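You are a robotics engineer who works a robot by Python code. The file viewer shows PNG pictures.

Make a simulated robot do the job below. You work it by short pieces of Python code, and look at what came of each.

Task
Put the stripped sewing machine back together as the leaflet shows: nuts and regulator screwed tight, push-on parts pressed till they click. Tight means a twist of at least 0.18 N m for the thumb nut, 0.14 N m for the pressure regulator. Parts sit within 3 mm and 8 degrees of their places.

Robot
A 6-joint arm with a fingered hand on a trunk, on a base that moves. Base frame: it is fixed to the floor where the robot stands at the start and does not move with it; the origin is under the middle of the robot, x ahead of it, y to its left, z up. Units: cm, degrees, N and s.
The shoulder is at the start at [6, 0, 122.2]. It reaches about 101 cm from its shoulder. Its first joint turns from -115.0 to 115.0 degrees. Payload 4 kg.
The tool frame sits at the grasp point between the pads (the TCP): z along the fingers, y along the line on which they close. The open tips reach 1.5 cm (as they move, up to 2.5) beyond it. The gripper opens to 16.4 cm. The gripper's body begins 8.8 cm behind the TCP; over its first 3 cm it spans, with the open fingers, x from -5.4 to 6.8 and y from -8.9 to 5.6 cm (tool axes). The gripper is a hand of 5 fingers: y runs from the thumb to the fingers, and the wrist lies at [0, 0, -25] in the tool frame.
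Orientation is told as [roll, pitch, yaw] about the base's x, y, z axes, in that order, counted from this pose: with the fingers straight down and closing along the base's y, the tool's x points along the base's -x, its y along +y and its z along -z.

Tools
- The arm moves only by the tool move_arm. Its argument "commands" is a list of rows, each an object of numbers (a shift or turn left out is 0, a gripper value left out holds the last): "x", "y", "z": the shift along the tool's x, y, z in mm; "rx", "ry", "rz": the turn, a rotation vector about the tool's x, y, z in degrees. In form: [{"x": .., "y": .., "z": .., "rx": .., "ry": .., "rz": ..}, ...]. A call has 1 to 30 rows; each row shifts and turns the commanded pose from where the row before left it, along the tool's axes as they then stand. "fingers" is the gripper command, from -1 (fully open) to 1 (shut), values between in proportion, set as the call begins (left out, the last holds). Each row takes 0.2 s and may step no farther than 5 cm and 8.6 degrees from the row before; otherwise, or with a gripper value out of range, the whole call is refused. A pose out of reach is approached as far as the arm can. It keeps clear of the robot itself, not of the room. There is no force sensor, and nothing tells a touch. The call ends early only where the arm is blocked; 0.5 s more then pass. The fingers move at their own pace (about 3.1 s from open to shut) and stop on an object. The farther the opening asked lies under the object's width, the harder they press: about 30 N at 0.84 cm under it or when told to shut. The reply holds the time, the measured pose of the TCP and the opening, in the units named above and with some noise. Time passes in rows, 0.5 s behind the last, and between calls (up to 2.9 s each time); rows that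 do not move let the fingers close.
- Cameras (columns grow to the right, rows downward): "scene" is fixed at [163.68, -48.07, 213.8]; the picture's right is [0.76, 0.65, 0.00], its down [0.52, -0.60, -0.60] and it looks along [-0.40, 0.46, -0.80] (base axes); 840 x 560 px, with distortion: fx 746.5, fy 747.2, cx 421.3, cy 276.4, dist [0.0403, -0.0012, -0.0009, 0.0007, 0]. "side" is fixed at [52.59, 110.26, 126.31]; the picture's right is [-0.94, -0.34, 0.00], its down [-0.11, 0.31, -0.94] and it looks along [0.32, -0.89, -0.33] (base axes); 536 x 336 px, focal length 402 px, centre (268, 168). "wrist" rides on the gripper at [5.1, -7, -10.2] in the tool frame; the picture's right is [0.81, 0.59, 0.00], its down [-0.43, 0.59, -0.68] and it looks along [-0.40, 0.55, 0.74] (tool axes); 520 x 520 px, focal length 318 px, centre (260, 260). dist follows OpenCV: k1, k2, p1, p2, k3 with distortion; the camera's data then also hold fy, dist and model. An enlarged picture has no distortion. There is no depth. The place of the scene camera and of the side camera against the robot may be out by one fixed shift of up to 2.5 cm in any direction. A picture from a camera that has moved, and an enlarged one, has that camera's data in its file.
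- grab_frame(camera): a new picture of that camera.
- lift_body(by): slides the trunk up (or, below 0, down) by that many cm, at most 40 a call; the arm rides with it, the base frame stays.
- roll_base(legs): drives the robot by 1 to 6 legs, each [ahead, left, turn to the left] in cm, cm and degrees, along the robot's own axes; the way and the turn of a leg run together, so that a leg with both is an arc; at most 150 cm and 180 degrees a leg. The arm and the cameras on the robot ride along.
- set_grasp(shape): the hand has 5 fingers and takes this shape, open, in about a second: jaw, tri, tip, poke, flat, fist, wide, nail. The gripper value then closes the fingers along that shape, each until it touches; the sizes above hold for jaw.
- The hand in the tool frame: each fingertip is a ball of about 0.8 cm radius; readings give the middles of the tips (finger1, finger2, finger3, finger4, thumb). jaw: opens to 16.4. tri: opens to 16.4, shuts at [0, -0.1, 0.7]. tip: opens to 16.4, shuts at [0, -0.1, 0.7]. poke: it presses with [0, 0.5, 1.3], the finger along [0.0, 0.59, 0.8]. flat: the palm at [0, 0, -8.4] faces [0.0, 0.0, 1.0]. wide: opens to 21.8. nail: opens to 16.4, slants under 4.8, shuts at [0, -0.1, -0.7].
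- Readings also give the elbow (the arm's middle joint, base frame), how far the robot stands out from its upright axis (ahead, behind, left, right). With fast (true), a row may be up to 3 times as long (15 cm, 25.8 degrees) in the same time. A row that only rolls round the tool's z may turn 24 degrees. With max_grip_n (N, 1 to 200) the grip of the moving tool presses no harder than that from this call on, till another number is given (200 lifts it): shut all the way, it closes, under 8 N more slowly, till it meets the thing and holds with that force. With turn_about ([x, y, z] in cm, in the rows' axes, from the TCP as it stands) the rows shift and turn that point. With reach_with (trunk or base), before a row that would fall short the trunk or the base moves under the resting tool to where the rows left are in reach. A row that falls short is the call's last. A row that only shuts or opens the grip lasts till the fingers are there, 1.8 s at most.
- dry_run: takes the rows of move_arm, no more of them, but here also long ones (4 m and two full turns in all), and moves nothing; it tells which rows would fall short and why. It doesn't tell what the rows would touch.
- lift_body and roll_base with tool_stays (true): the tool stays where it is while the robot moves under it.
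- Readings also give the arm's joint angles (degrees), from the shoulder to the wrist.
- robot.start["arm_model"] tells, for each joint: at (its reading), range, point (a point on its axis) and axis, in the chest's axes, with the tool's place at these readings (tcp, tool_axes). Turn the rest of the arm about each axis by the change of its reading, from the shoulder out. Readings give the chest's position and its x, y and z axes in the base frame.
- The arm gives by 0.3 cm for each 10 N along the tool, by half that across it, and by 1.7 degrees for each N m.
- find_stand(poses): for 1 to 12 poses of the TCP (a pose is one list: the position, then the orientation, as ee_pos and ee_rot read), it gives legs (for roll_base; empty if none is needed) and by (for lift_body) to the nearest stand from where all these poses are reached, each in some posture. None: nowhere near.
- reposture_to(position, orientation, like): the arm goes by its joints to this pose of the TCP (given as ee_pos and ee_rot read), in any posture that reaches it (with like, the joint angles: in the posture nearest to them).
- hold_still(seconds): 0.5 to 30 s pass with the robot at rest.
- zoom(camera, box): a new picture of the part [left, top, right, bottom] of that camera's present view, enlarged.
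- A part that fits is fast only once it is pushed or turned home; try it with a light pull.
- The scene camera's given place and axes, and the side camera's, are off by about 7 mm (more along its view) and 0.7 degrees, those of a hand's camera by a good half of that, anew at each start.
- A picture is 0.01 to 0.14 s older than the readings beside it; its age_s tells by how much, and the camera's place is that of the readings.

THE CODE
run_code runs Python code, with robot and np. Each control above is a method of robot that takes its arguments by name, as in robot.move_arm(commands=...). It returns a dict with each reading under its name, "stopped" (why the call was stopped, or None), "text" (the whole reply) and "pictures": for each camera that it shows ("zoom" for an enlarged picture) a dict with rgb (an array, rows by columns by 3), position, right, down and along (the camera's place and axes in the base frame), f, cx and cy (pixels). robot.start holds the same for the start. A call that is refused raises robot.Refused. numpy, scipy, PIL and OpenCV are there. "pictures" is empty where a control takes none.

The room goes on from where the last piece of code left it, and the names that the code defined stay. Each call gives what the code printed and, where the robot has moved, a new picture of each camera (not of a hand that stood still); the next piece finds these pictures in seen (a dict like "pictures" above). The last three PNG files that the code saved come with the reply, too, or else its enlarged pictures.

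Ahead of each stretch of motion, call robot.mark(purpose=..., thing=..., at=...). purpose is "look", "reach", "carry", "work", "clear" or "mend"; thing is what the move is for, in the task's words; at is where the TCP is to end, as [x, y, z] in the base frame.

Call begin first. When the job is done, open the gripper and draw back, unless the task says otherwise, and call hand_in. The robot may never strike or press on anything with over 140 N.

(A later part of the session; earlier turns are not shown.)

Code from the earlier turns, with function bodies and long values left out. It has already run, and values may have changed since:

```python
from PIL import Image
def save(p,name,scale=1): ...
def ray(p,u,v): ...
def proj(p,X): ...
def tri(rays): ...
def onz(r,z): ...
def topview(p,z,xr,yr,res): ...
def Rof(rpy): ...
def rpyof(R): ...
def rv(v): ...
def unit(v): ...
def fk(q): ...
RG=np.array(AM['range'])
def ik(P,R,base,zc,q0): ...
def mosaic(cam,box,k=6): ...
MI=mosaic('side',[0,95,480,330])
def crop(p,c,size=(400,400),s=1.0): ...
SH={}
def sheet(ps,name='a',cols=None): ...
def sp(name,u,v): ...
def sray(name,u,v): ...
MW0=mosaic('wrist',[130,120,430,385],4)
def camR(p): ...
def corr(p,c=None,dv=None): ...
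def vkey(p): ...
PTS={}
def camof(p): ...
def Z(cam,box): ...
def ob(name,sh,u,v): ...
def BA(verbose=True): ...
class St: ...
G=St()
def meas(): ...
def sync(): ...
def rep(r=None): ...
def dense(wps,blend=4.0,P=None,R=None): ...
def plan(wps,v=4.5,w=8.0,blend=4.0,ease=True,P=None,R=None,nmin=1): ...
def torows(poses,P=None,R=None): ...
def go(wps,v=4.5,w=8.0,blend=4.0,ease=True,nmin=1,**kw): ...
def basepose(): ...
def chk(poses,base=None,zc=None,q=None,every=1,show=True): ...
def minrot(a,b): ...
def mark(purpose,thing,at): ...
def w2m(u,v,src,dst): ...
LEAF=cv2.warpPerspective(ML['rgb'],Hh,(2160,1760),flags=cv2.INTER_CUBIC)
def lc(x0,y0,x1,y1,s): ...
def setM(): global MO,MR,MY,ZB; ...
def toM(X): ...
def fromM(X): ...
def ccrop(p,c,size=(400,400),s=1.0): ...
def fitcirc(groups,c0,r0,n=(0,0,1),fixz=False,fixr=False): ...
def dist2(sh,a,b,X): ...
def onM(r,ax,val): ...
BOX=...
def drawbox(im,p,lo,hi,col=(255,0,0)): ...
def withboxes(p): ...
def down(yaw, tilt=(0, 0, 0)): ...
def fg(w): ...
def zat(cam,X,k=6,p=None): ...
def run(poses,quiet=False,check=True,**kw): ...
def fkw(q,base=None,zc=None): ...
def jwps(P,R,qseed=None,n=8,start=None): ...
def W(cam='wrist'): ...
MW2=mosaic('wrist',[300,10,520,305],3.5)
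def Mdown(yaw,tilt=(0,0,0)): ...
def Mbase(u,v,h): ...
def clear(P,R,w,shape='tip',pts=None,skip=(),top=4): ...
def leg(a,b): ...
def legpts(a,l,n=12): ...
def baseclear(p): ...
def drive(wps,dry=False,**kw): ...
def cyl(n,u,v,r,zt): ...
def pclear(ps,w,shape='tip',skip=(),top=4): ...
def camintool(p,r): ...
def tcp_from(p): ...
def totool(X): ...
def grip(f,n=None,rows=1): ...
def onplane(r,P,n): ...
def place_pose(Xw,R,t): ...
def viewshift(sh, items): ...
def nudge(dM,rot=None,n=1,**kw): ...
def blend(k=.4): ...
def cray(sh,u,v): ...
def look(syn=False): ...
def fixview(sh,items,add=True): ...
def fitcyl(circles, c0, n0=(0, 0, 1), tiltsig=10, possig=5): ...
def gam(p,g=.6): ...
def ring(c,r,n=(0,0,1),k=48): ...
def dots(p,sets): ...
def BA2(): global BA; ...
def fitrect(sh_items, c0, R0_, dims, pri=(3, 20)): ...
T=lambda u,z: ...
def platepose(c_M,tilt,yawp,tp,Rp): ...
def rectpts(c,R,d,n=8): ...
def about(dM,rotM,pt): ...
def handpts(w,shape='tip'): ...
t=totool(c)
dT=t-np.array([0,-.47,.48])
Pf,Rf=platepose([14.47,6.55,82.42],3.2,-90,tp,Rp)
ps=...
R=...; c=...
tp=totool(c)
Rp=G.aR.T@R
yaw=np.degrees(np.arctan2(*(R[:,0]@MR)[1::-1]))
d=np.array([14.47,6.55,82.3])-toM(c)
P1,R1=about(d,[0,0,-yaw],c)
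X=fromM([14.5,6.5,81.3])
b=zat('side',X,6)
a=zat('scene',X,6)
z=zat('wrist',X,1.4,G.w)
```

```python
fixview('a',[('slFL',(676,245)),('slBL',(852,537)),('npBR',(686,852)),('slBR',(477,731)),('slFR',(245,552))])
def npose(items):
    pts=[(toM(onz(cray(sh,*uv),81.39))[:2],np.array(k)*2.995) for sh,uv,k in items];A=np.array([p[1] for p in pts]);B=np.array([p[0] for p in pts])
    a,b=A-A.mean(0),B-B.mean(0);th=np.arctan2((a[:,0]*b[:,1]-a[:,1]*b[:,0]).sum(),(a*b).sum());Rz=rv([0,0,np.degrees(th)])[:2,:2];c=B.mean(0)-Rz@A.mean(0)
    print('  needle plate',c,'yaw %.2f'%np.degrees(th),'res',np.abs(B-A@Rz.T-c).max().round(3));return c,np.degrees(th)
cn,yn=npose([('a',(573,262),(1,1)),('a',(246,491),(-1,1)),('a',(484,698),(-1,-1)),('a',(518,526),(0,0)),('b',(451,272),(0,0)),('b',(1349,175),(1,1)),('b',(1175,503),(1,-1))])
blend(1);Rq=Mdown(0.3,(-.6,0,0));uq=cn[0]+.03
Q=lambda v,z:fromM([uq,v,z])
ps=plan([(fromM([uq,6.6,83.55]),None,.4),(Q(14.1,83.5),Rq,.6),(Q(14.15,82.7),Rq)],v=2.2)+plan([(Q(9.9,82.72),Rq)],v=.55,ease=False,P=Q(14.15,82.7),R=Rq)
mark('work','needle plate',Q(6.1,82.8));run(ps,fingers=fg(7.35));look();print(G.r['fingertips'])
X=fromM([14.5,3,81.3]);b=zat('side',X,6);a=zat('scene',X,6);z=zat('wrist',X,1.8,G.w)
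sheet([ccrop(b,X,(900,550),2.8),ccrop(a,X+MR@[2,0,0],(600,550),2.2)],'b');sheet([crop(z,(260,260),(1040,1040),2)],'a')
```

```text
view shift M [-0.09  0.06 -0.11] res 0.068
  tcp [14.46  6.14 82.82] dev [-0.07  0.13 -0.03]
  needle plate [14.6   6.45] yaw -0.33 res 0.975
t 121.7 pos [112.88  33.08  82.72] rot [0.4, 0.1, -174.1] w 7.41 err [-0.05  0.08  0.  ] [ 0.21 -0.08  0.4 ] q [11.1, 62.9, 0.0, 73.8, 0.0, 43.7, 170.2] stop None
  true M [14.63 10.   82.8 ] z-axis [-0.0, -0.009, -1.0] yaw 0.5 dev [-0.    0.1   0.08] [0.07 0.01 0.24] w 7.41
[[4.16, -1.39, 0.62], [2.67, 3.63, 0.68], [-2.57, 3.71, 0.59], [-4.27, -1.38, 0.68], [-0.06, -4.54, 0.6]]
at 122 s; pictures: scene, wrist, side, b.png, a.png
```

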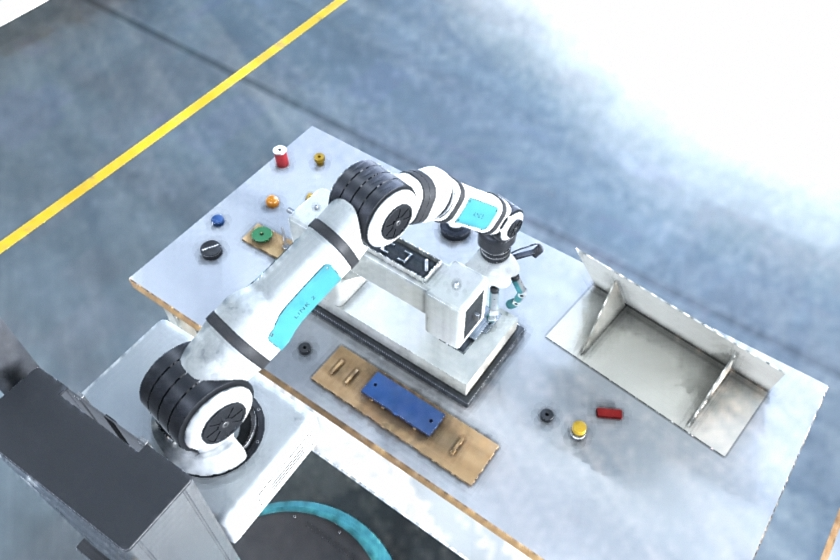

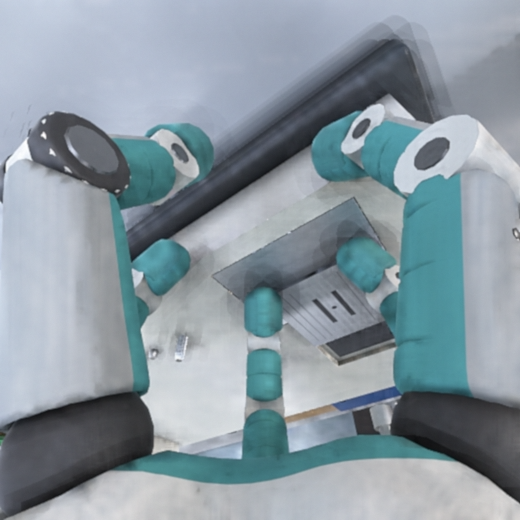

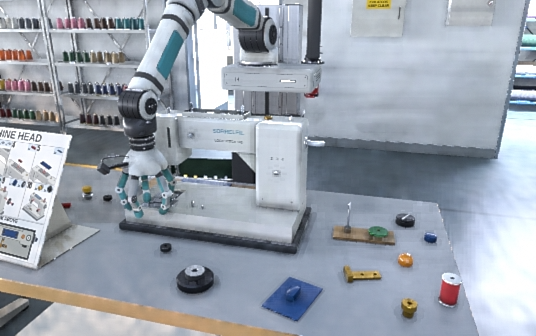

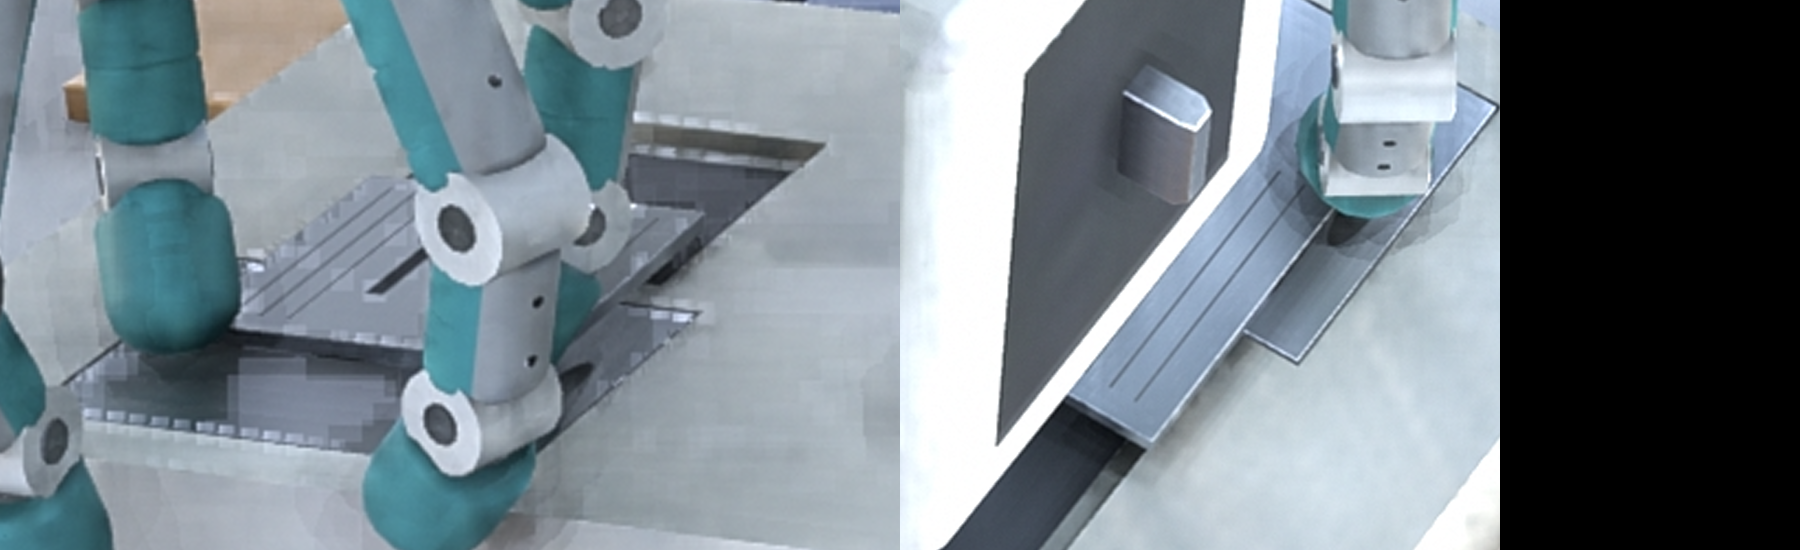

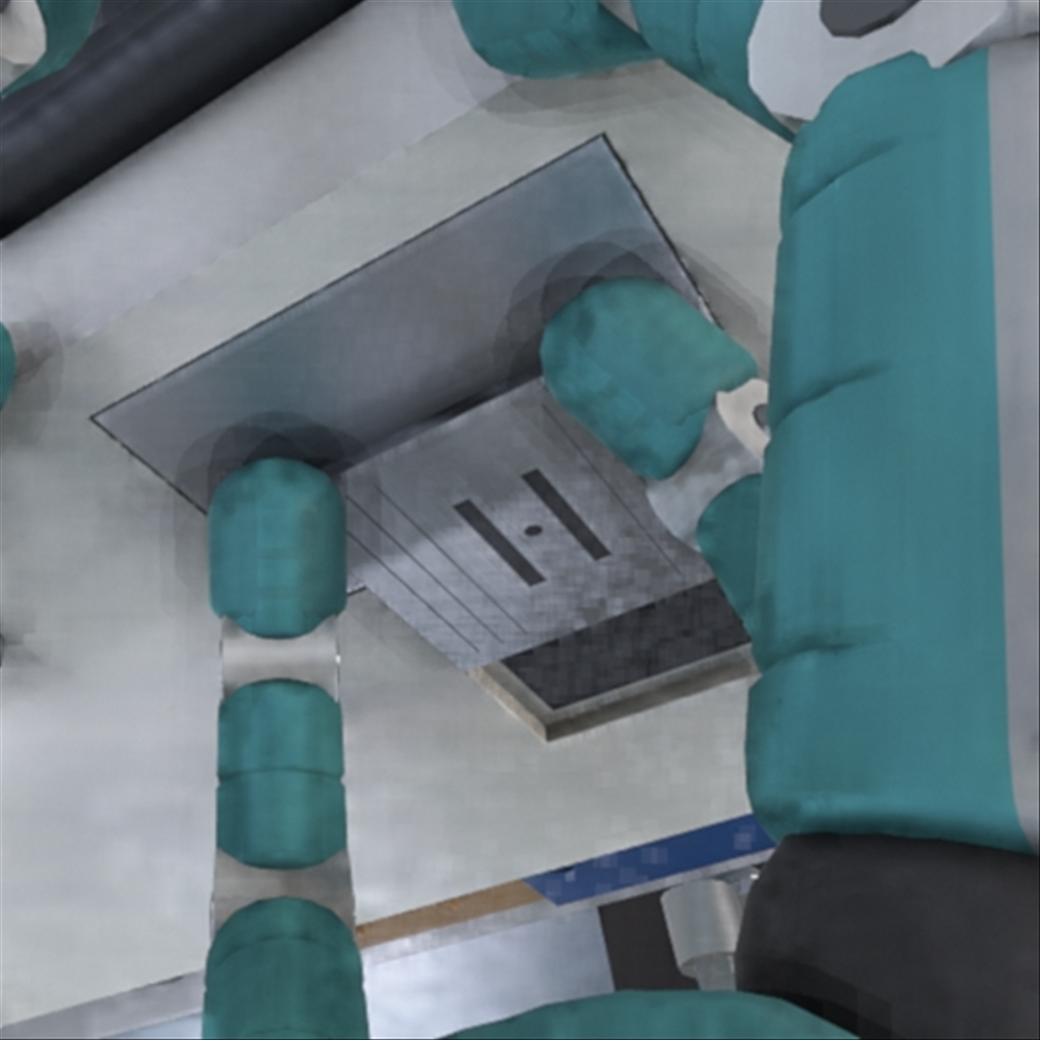

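```python
fixview('a',[('slFL',(604,133)),('slFR',(90,416)),('npBR',(547,742))],add=False)
for sh,uv in[('a',(533,530)),('a',(468,670)),('a',(455,506)),('a',(530,587)),('a',(537,468)),('a',(611,553)),('b',(1154,440)),('b',(1330,212)),('b',(1245,322)),('b',(702,211)),('b',(367,176))]: print(sh,uv,toM(onz(cray(sh,*uv),81.39)))
print('recess',[toM(onz(cray('b',*uv),ZB)) for uv in[(1146,452),(1078,546),(1297,364),(1497,104),(826,143),(700,312)]])
```

```text
view shift M [-0.04 -0.09 -0.14] res 0.026
  tcp [14.59  9.91 82.65] dev [-0.04  0.01 -0.07]
a (533, 530) [14.61  2.84 81.39]
a (468, 670) [11.76 -0.19 81.39]
a (455, 506) [13.9   4.11 81.39]
a (530, 587) [13.87  1.47 81.39]
a (537, 468) [15.35  4.16 81.39]
a (611, 553) [15.37  1.53 81.39]
b (1154, 440) [17.63 -0.11 81.39]
b (1330, 212) [17.57  5.16 81.39]
b (1245, 322) [17.6   2.6  81.39]
b (702, 211) [11.7  -0.23 81.39]
b (367, 176) [17.69 -0.09 81.39]
recess [array([17.53, -0.14, 81.  ]), array([17.61, -2.23, 81.  ]), array([18.58,  2.63, 81.  ]), array([18.51,  8.75, 81.  ]), array([11.46, -4.24, 81.  ]), array([10.32,  2.65, 81.  ])]
at 122 s; pictures: none, as the robot has not moved
```

```python
P1,R1=about([-.14,-.7,0],[0,0,-1.0],fromM([14.6,5.85,81.3]))
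run(plan([(P1,R1)],v=.25,ease=False));look()
X=fromM([14.5,2,81.3]);b=zat('side',X,6);a=zat('scene',X,6);z=zat('wrist',X,2,G.w)
sheet([ccrop(b,X,(900,550),2.8),ccrop(a,X+MR@[3,-1,0],(600,550),3)],'b');sheet([crop(z,(260,260),(780,780),1.5)],'a')
```

```text
t 122.7 pos [112.93  32.3   82.94] rot [0.6, 0.1, -175.0] w 7.42 err [0.01 0.01 0.22] [ 0.01 -0.1   0.5 ] q [11.1, 61.8, 0.0, 76.0, -0.1, 42.6, 171.0] stop None
  true M [14.62  9.14 82.82] z-axis [0.001, -0.01, -1.0] yaw -0.2 dev [ 0.05 -0.06  0.1 ] [ 0.05 -0.09  0.55] w 7.42
at 123 s; pictures: scene, wrist, side, b.png, a.png
```

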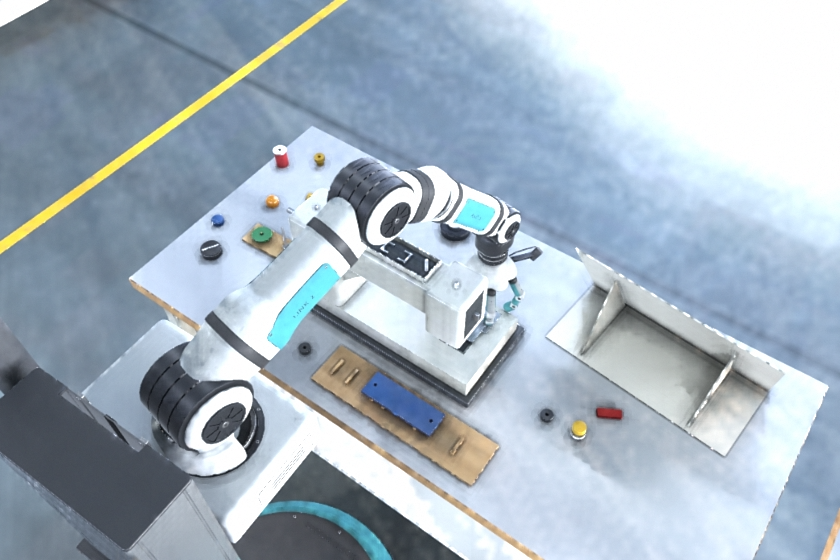

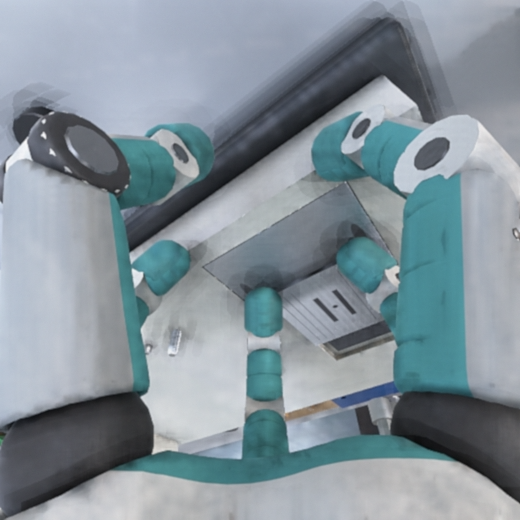

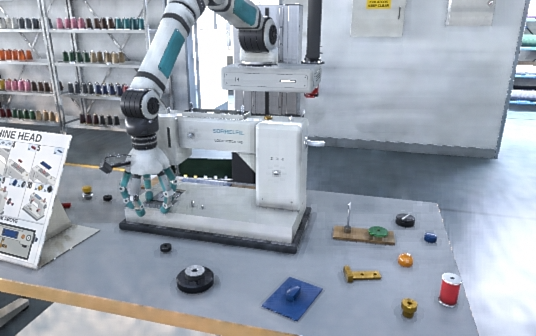

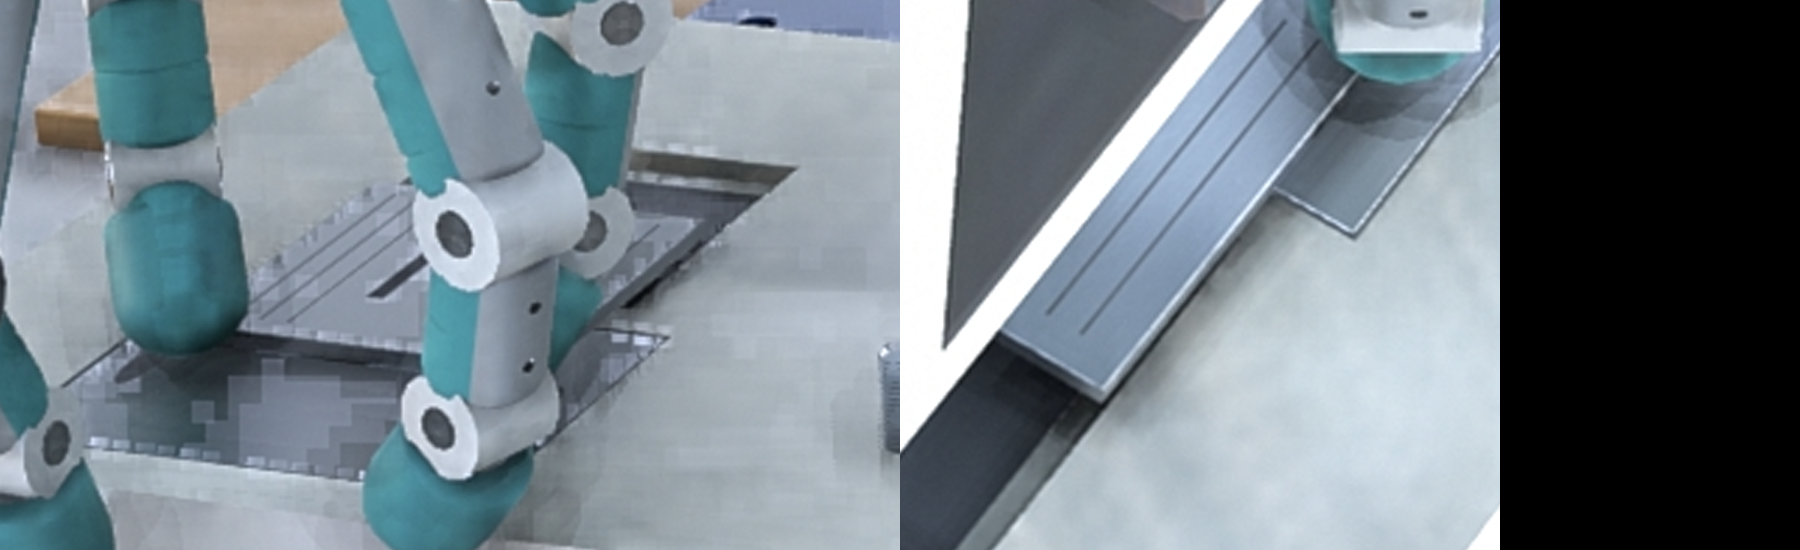

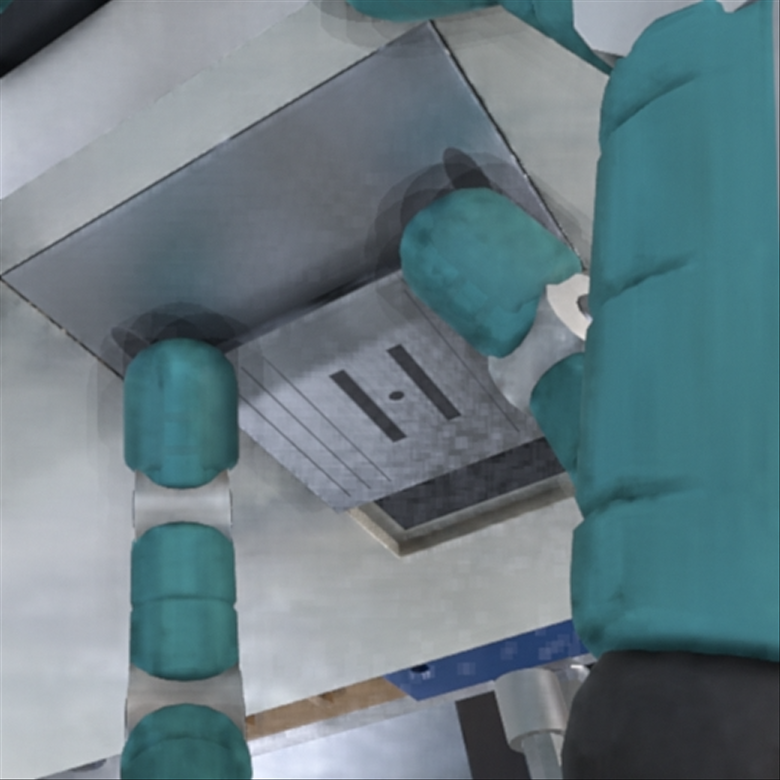

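```python
for sh,uv in[('b',(1101,391)),('b',(1350,84)),('b',(1273,180)),('b',(694,220))]: print(sh,uv,toM(onz(cray(sh,*uv),81.39)))
print('recess',[toM(onz(cray('b',*uv),ZB)) for uv in[(1105,407),(1010,527),(1355,240),(798,168),(670,337)]])
```

```text
b (1101, 391) [17.46 -1.06 81.39]
b (1350, 84) [17.51  4.19 81.39]
b (1273, 180) [17.5   2.54 81.39]
b (694, 220) [11.63 -0.9  81.39]
recess [array([17.5 , -0.99, 81.  ]), array([17.5 , -2.99, 81.  ]), array([18.61,  2.62, 81.  ]), array([11.4 , -4.22, 81.  ]), array([10.29,  2.68, 81.  ])]
at 123 s; pictures: none, as the robot has not moved
```

```python
P1,R1=about([-.03,-3.15,.03],[-1.0,0,0],G.P)
run(plan([(P1,R1)],v=.45,ease=False));look()
X=fromM([14.5,-.5,81.2]);b=zat('side',X,6);a=zat('scene',X,6);z=zat('wrist',X,2,G.w)
sheet([ccrop(b,X,(900,550),2.8),ccrop(a,X+MR@[3,-1,0],(600,550),2.5)],'b');sheet([crop(z,(260,260),(780,780),1.5)],'a')
```

```text
t 124.7 pos [113.13  29.24  83.  ] rot [1.4, 0.0, -174.9] w 7.42 err [-0.05  0.09  0.25] [0.2  0.03 0.6 ] q [11.5, 58.5, 0.0, 83.0, -0.2, 39.8, 170.7] stop None
  true M [14.54  6.13 82.93] z-axis [-0.0, -0.023, -1.0] yaw -0.2 dev [0.01 0.08 0.18] [0.27 0.01 0.48] w 7.42
at 125 s; pictures: scene, wrist, side, b.png, a.png
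```

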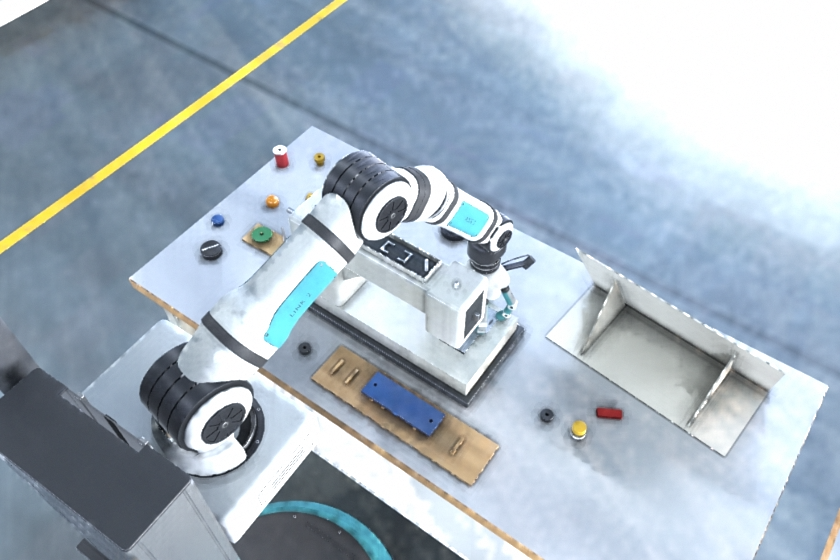

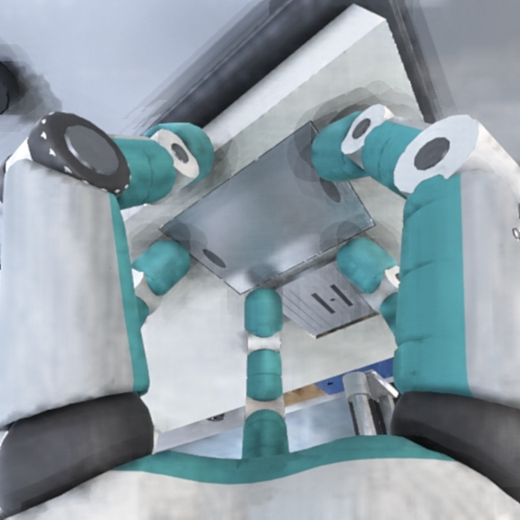

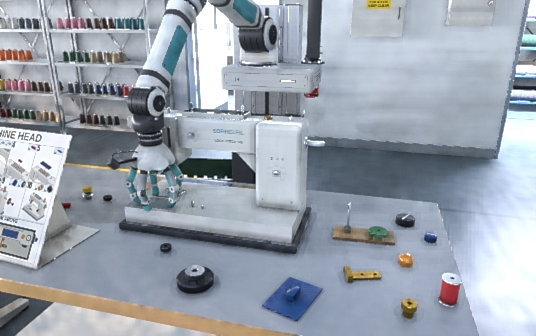

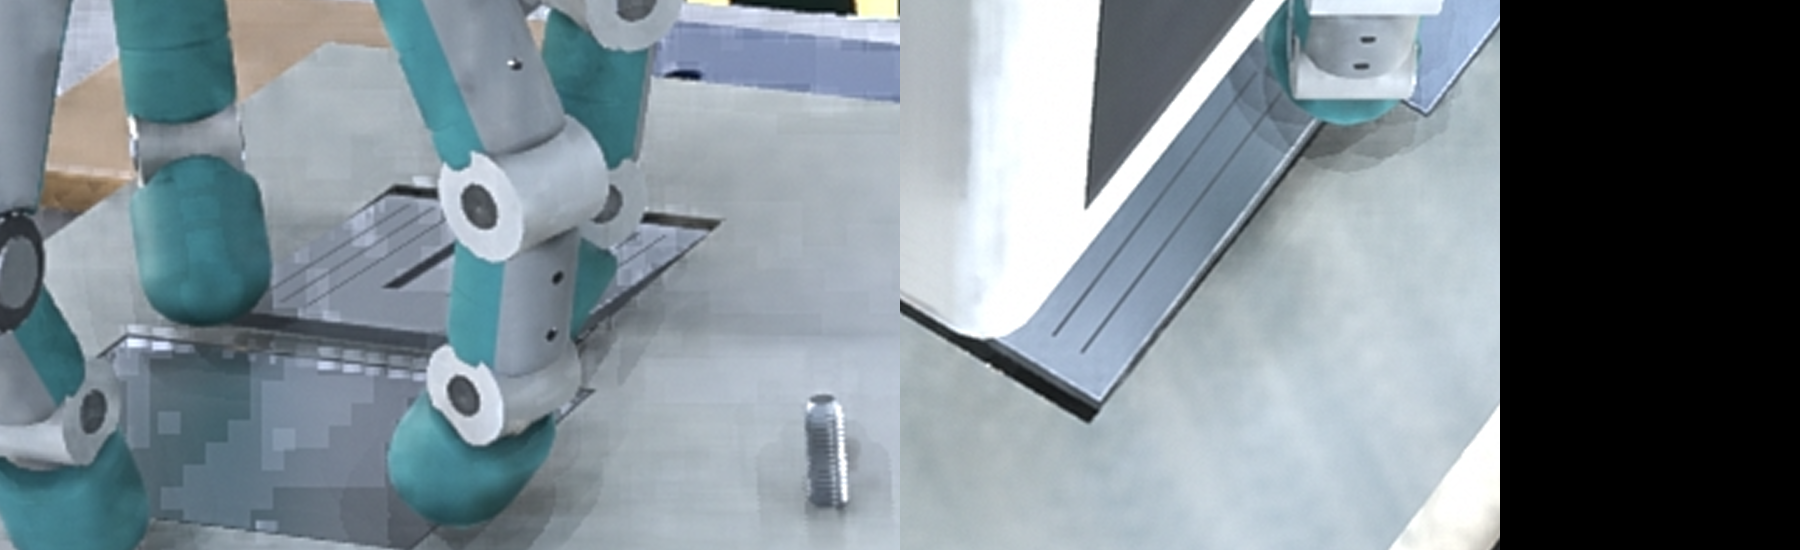

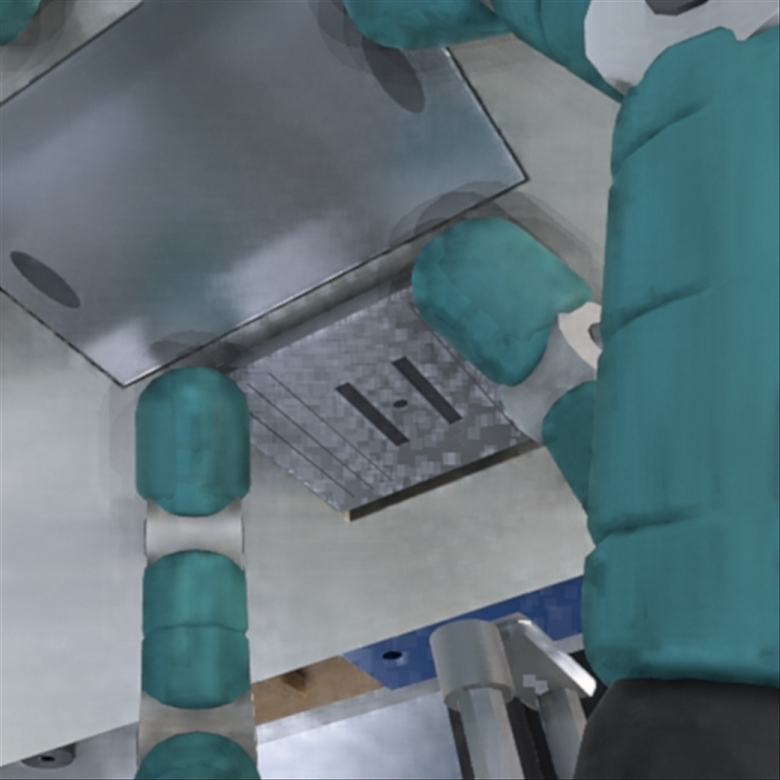

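```python
P1,R1=about([0,-.2,.0],[-1.0,0,0],fromM([14.5,2.5,82]))
run([(P1,R1)]*2,fingers=fg(8.0));look();print(G.r['fingertips'])
X=fromM([14.5,-.5,81.2]);b=zat('side',X,6);a=zat('scene',X,6)
sheet([ccrop(b,X,(900,550),2.8),ccrop(a,X+MR@[3,-1,0],(600,550),2.5)],'b')
```

```text
t 125.2 pos [113.13  28.94  82.83] rot [2.1, -0.1, -175.0] w 7.96 err [-0.06 -0.03  0.14] [0.49 0.16 0.5 ] q [11.5, 58.7, 0.0, 82.6, -0.3, 40.7, 170.7] stop None
  true M [14.47  5.88 82.88] z-axis [-0.001, -0.036, -0.999] yaw -0.2 dev [-0.07  0.01  0.19] [0.56 0.09 0.48] w 7.96
[[4.5, -1.46, 0.58], [2.82, 3.94, 0.74], [-2.82, 3.92, 0.55], [-4.45, -1.56, 0.72], [-0.06, -4.69, 0.63]]
at 125 s; pictures: scene, wrist, side, b.png
```

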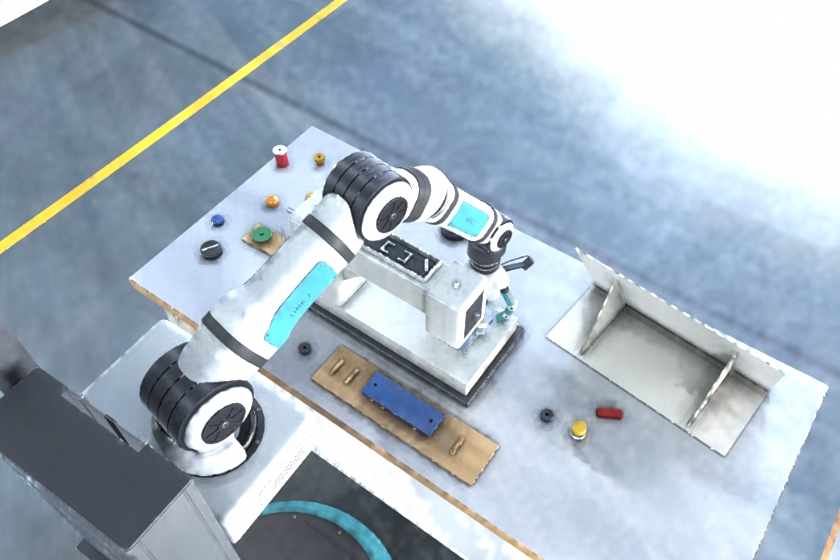

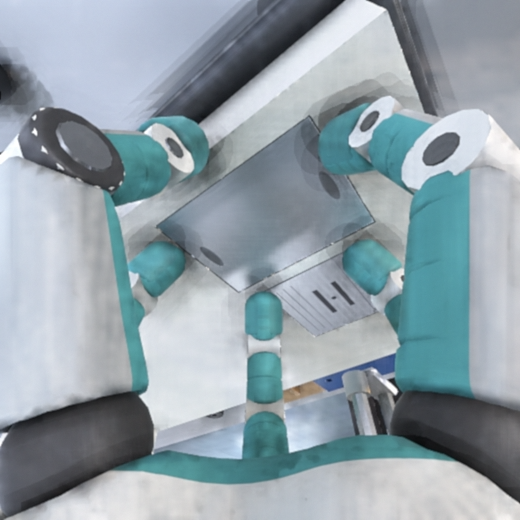

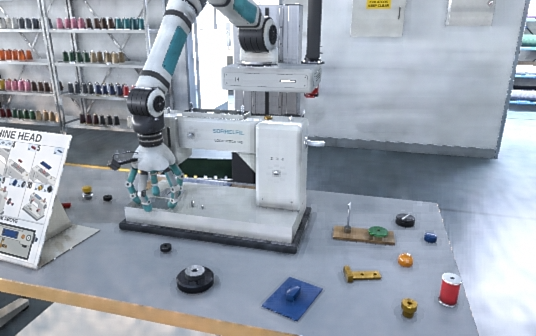

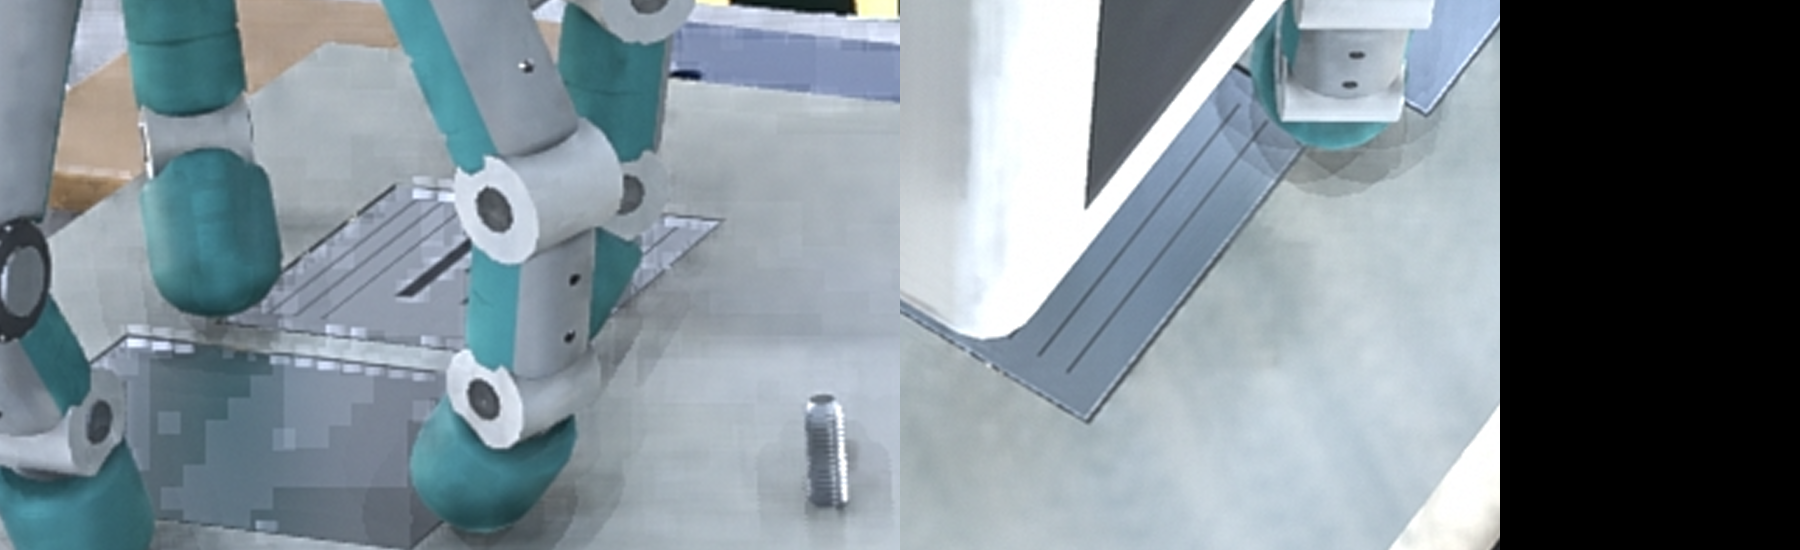

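```python
print(toM(PTS['gH1']),toM(PTS['gH2']))
g=PTS['gH1']
sheet([gam(ccrop(MI,g,(620,480),2.1),.9),gam(ccrop(MW2,g,(440,480),2.3),.9),gam(ccrop(MW0,g,(440,480),2.8),1)],'a')
X=fromM([3.6,5.5,81.5]);b=zat('side',X,6);z=zat('wrist',X,5,G.w);sheet([ccrop(MI,X,(600,400),5),ccrop(b,X,(600,400),5)],'b')
```

```text
[-38.68  16.06  75.4 ] [-41.35  15.22  75.43]
at 125 s; pictures: a.png, b.png
```

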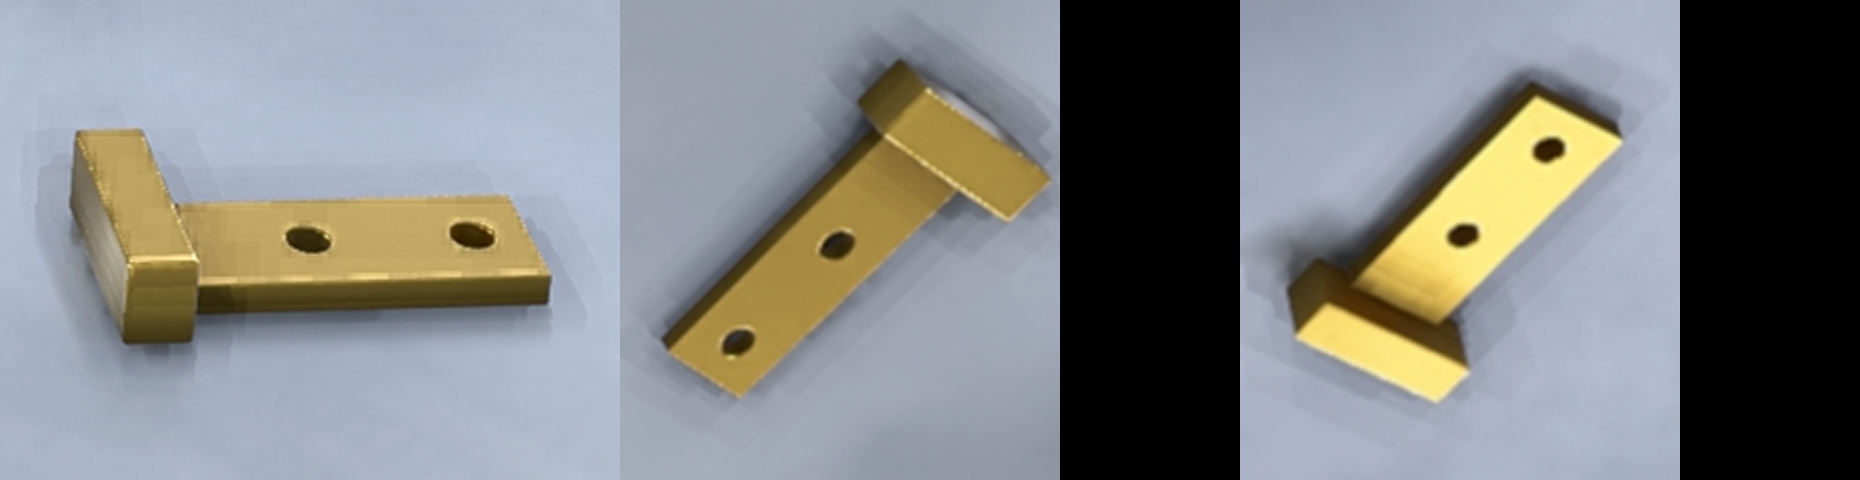

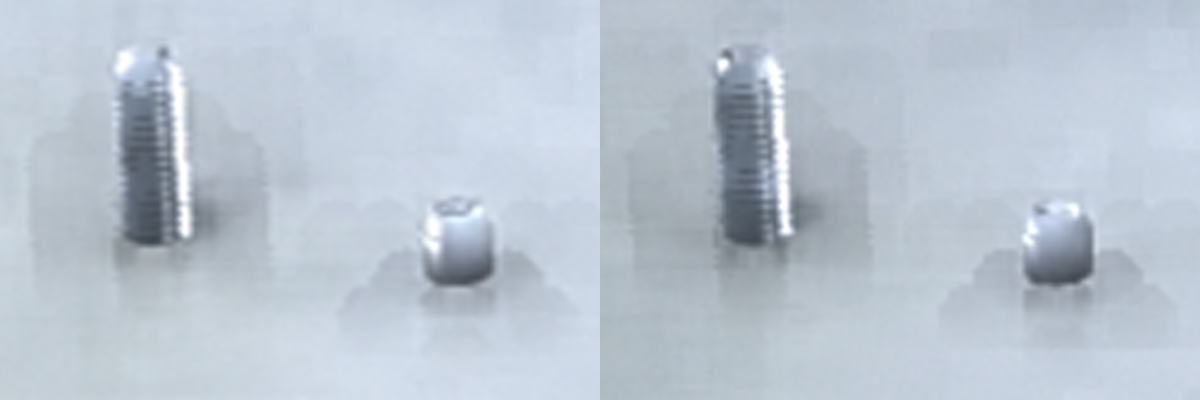

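```python
import inspect
print(BOX.keys() if hasattr(BOX,'keys') else BOX)
print(np.round(toM(G.P),2),G.R.round(3))
import time
```

```text
dict_keys(['bed', 'plinth', 'head', 'arm', 'pillar', 'tray', 'foot', 'studs', 'reg', 'shaft', 'table', 'leaflet', 'pin', 'felt', 'dial', 'bluecap', 'orange', 'spool', 'regul', 'nutA', 'nutB', 'nutC', 'tens', 'wheel', 'wick', 'board1', 'board2', 'cover', 'gstud'])
[14.53  5.86 82.69] [[ 1.    0.08  0.  ]
 [ 0.08 -1.   -0.04]
 [ 0.    0.04 -1.  ]]
at 125 s; pictures: none, as the robot has not moved
```

```python
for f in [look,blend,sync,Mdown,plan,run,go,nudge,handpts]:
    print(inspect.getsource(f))
print(type(LEAF), LEAF.keys() if hasattr(LEAF,'keys') else None)
im=LEAF['rgb'] if isinstance(LEAF,dict) else LEAF
print(np.array(im).shape)
Image.fromarray(np.array(im)).save('leaf.png')
s1=robot.grab_frame(camera='scene')['pictures']['scene'];s2=robot.grab_frame(camera='side')['pictures']['side']
Image.fromarray(s1['rgb']).save('s1.png');Image.fromarray(s2['rgb']).save('s2.png')
```

```text
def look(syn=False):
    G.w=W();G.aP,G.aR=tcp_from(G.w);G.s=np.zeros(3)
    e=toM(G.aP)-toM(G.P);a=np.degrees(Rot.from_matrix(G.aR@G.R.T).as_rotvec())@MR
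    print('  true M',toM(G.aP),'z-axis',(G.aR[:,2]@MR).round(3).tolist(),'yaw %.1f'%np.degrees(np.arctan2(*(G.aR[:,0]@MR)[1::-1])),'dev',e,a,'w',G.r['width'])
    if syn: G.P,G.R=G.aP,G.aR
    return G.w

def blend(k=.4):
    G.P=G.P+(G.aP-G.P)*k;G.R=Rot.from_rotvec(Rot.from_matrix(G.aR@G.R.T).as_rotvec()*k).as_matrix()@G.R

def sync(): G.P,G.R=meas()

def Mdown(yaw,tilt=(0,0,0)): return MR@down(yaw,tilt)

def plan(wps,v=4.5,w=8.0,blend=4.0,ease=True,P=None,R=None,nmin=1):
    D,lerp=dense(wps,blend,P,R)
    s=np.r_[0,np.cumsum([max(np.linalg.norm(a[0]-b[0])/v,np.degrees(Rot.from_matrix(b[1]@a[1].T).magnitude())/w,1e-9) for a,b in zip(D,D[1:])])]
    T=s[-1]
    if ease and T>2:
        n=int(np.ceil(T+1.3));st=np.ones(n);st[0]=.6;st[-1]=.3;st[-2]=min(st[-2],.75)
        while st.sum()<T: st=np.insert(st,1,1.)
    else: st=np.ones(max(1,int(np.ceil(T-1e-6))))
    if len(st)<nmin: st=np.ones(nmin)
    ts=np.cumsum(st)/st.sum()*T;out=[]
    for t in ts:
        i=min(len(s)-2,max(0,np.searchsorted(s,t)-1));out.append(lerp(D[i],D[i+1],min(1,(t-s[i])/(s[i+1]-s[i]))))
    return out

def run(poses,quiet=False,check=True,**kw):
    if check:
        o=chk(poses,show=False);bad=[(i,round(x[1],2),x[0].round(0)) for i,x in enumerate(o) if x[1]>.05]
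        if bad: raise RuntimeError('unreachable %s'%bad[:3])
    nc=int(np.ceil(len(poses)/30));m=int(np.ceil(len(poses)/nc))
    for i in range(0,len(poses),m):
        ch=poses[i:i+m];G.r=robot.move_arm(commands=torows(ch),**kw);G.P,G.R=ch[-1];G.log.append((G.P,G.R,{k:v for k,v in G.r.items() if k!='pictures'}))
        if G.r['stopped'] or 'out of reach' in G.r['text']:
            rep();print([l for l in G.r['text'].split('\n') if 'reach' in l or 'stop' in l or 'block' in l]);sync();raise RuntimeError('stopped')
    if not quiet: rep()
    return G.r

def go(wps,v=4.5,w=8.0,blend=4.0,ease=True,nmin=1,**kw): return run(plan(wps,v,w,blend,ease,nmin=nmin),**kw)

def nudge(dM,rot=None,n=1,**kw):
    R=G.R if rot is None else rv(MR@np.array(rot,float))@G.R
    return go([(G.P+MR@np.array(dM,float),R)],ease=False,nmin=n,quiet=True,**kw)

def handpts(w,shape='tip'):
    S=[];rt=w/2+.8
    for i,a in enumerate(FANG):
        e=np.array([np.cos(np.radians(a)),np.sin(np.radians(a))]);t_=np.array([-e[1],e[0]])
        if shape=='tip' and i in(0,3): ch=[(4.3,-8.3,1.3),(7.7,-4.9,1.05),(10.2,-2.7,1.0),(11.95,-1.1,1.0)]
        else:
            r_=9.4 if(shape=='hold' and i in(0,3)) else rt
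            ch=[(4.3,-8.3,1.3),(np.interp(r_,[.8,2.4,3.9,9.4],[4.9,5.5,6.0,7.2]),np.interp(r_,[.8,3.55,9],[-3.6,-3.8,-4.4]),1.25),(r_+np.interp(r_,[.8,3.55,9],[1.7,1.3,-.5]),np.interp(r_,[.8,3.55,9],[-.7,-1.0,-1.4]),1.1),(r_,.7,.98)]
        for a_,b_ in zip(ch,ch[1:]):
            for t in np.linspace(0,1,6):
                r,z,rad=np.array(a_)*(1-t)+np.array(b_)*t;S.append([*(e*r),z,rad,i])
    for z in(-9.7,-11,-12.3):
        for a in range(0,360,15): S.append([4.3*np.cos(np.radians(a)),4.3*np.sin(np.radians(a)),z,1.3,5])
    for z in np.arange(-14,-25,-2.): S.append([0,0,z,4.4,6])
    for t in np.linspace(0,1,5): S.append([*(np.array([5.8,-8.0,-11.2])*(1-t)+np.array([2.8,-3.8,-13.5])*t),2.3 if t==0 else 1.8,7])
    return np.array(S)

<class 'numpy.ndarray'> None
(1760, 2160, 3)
at 125 s; pictures: s1.png, s2.png
```

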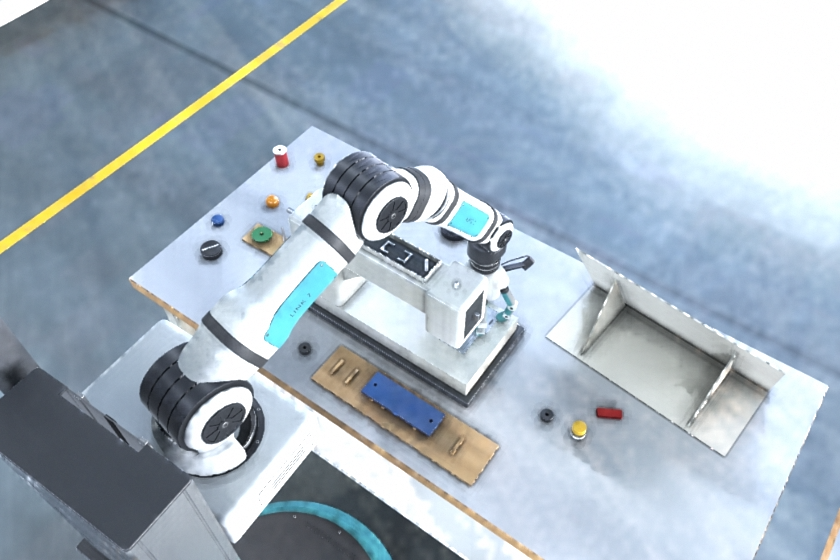

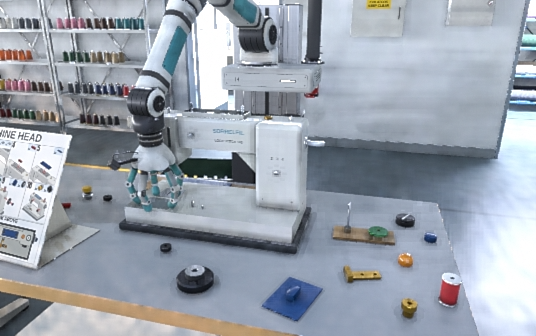

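View /leaf.png

```text
The path /leaf.png does not exist. Please provide a valid path.
```

```python
import os;print(os.getcwd(),os.listdir('.'))
Image.fromarray(np.array(LEAF)).resize((1440,1173),Image.LANCZOS).save('leaf2.png')
```

```text
/workdir/runs/start0 ['now.json', '.link', 'leaf.png', '.new', 'a.png', '.mark', 'c.png', '.shown', 's2.png', 's1.png', 'printed.txt', 'pics', 'b.png']
at 125 s; pictures: leaf2.png
```

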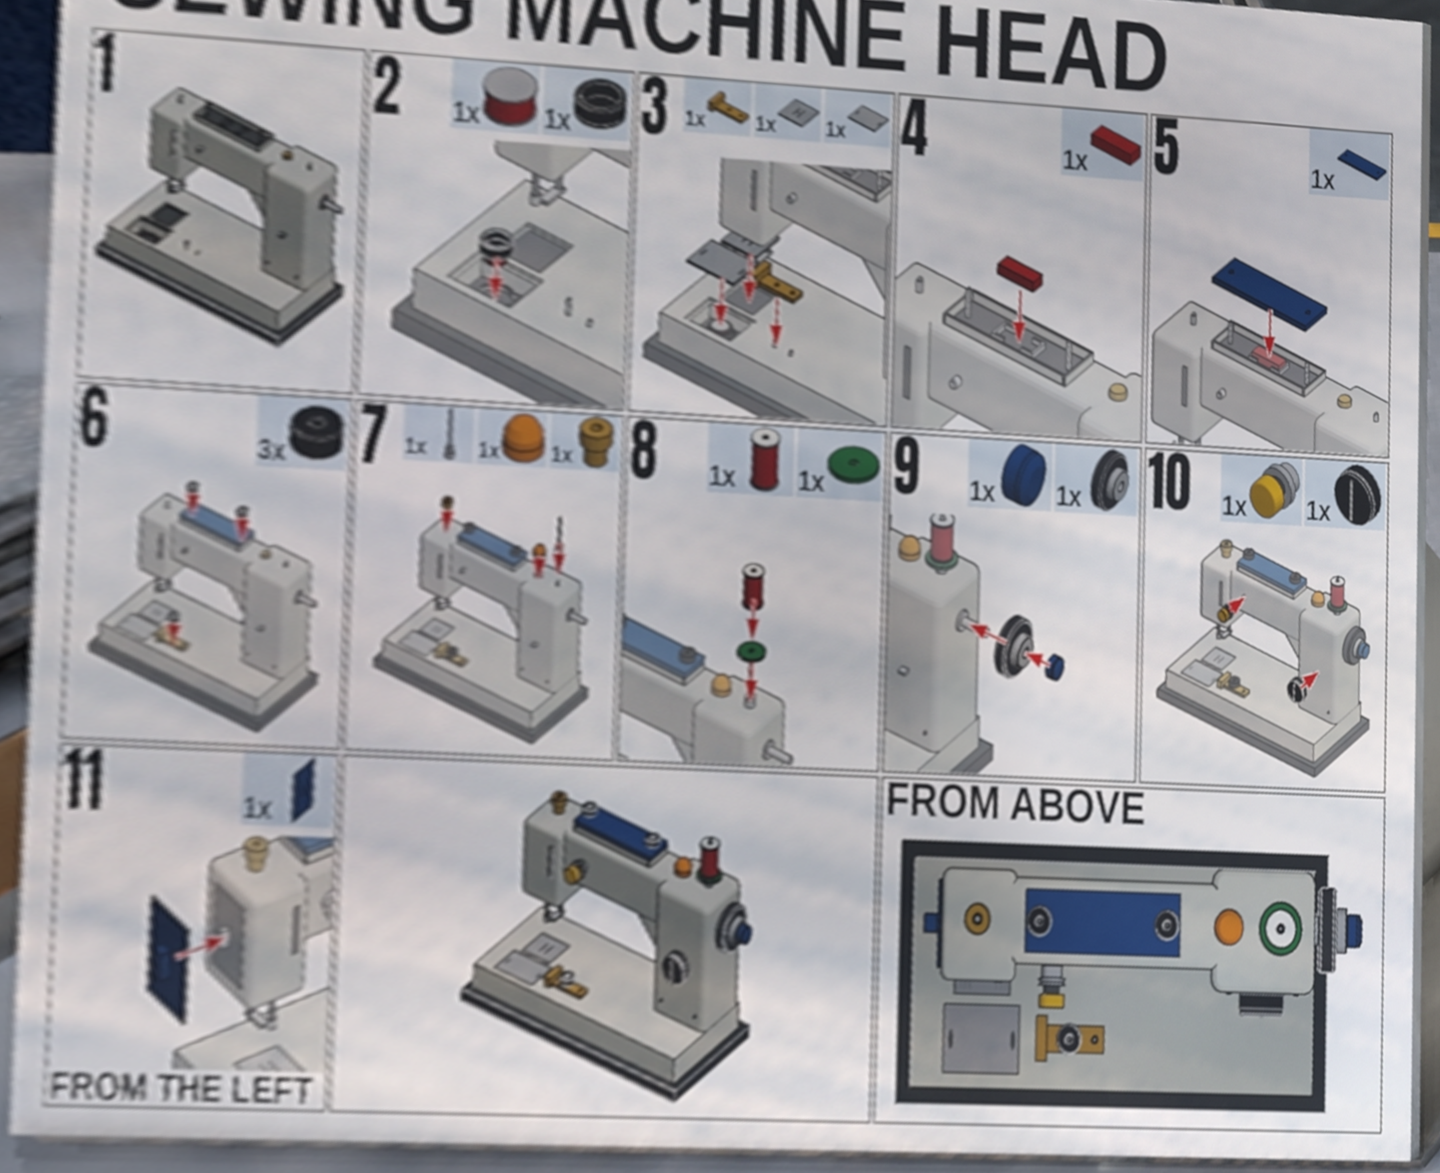

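```python
print(robot.start['arm_model'])
q=np.zeros(7);print(fk(q)[2].round(1),RG)
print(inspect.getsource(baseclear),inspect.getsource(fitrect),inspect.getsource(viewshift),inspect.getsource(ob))
sheet(SH['a'][0],'a',SH['a'][1])
```

```text
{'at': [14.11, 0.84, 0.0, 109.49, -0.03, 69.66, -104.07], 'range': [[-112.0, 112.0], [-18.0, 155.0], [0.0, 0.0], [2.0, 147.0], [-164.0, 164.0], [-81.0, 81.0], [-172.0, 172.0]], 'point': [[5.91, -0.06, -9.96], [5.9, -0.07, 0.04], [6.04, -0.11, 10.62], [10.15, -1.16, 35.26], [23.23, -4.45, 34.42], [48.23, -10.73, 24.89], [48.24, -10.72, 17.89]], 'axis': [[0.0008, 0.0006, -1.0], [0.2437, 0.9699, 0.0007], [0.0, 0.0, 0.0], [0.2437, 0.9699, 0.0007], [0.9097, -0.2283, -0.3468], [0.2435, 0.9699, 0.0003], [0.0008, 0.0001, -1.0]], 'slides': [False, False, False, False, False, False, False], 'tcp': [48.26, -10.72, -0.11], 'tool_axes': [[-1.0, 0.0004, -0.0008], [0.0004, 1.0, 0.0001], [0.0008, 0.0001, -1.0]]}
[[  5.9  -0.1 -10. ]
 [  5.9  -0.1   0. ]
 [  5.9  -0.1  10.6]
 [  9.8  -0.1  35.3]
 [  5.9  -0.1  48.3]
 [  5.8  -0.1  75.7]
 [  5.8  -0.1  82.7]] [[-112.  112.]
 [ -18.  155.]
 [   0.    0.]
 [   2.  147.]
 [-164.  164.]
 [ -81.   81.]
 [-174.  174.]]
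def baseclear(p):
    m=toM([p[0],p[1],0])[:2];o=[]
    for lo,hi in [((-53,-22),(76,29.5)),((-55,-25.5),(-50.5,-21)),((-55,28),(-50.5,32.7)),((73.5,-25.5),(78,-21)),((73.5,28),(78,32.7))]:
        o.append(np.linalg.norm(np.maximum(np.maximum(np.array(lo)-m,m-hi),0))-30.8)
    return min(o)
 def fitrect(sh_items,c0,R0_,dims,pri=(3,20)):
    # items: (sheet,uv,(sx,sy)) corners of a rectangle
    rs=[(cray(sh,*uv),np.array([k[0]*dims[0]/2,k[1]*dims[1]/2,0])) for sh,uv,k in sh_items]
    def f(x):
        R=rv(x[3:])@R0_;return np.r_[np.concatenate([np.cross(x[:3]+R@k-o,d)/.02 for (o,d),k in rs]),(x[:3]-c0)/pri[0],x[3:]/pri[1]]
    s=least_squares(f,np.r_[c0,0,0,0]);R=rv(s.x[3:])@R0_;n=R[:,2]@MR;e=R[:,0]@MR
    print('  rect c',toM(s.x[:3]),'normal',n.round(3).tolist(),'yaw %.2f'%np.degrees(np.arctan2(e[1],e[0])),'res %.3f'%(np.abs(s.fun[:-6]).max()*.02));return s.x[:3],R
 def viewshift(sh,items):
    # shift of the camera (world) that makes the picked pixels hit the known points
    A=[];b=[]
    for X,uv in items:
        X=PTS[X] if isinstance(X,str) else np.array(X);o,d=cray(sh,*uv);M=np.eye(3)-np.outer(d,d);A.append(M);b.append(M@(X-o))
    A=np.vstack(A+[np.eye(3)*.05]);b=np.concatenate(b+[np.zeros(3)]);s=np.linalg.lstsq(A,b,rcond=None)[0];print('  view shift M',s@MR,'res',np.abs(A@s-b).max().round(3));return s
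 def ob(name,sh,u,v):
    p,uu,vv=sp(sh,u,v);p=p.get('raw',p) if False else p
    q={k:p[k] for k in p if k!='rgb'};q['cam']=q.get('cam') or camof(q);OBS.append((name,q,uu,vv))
at 125 s; pictures: a.png
```

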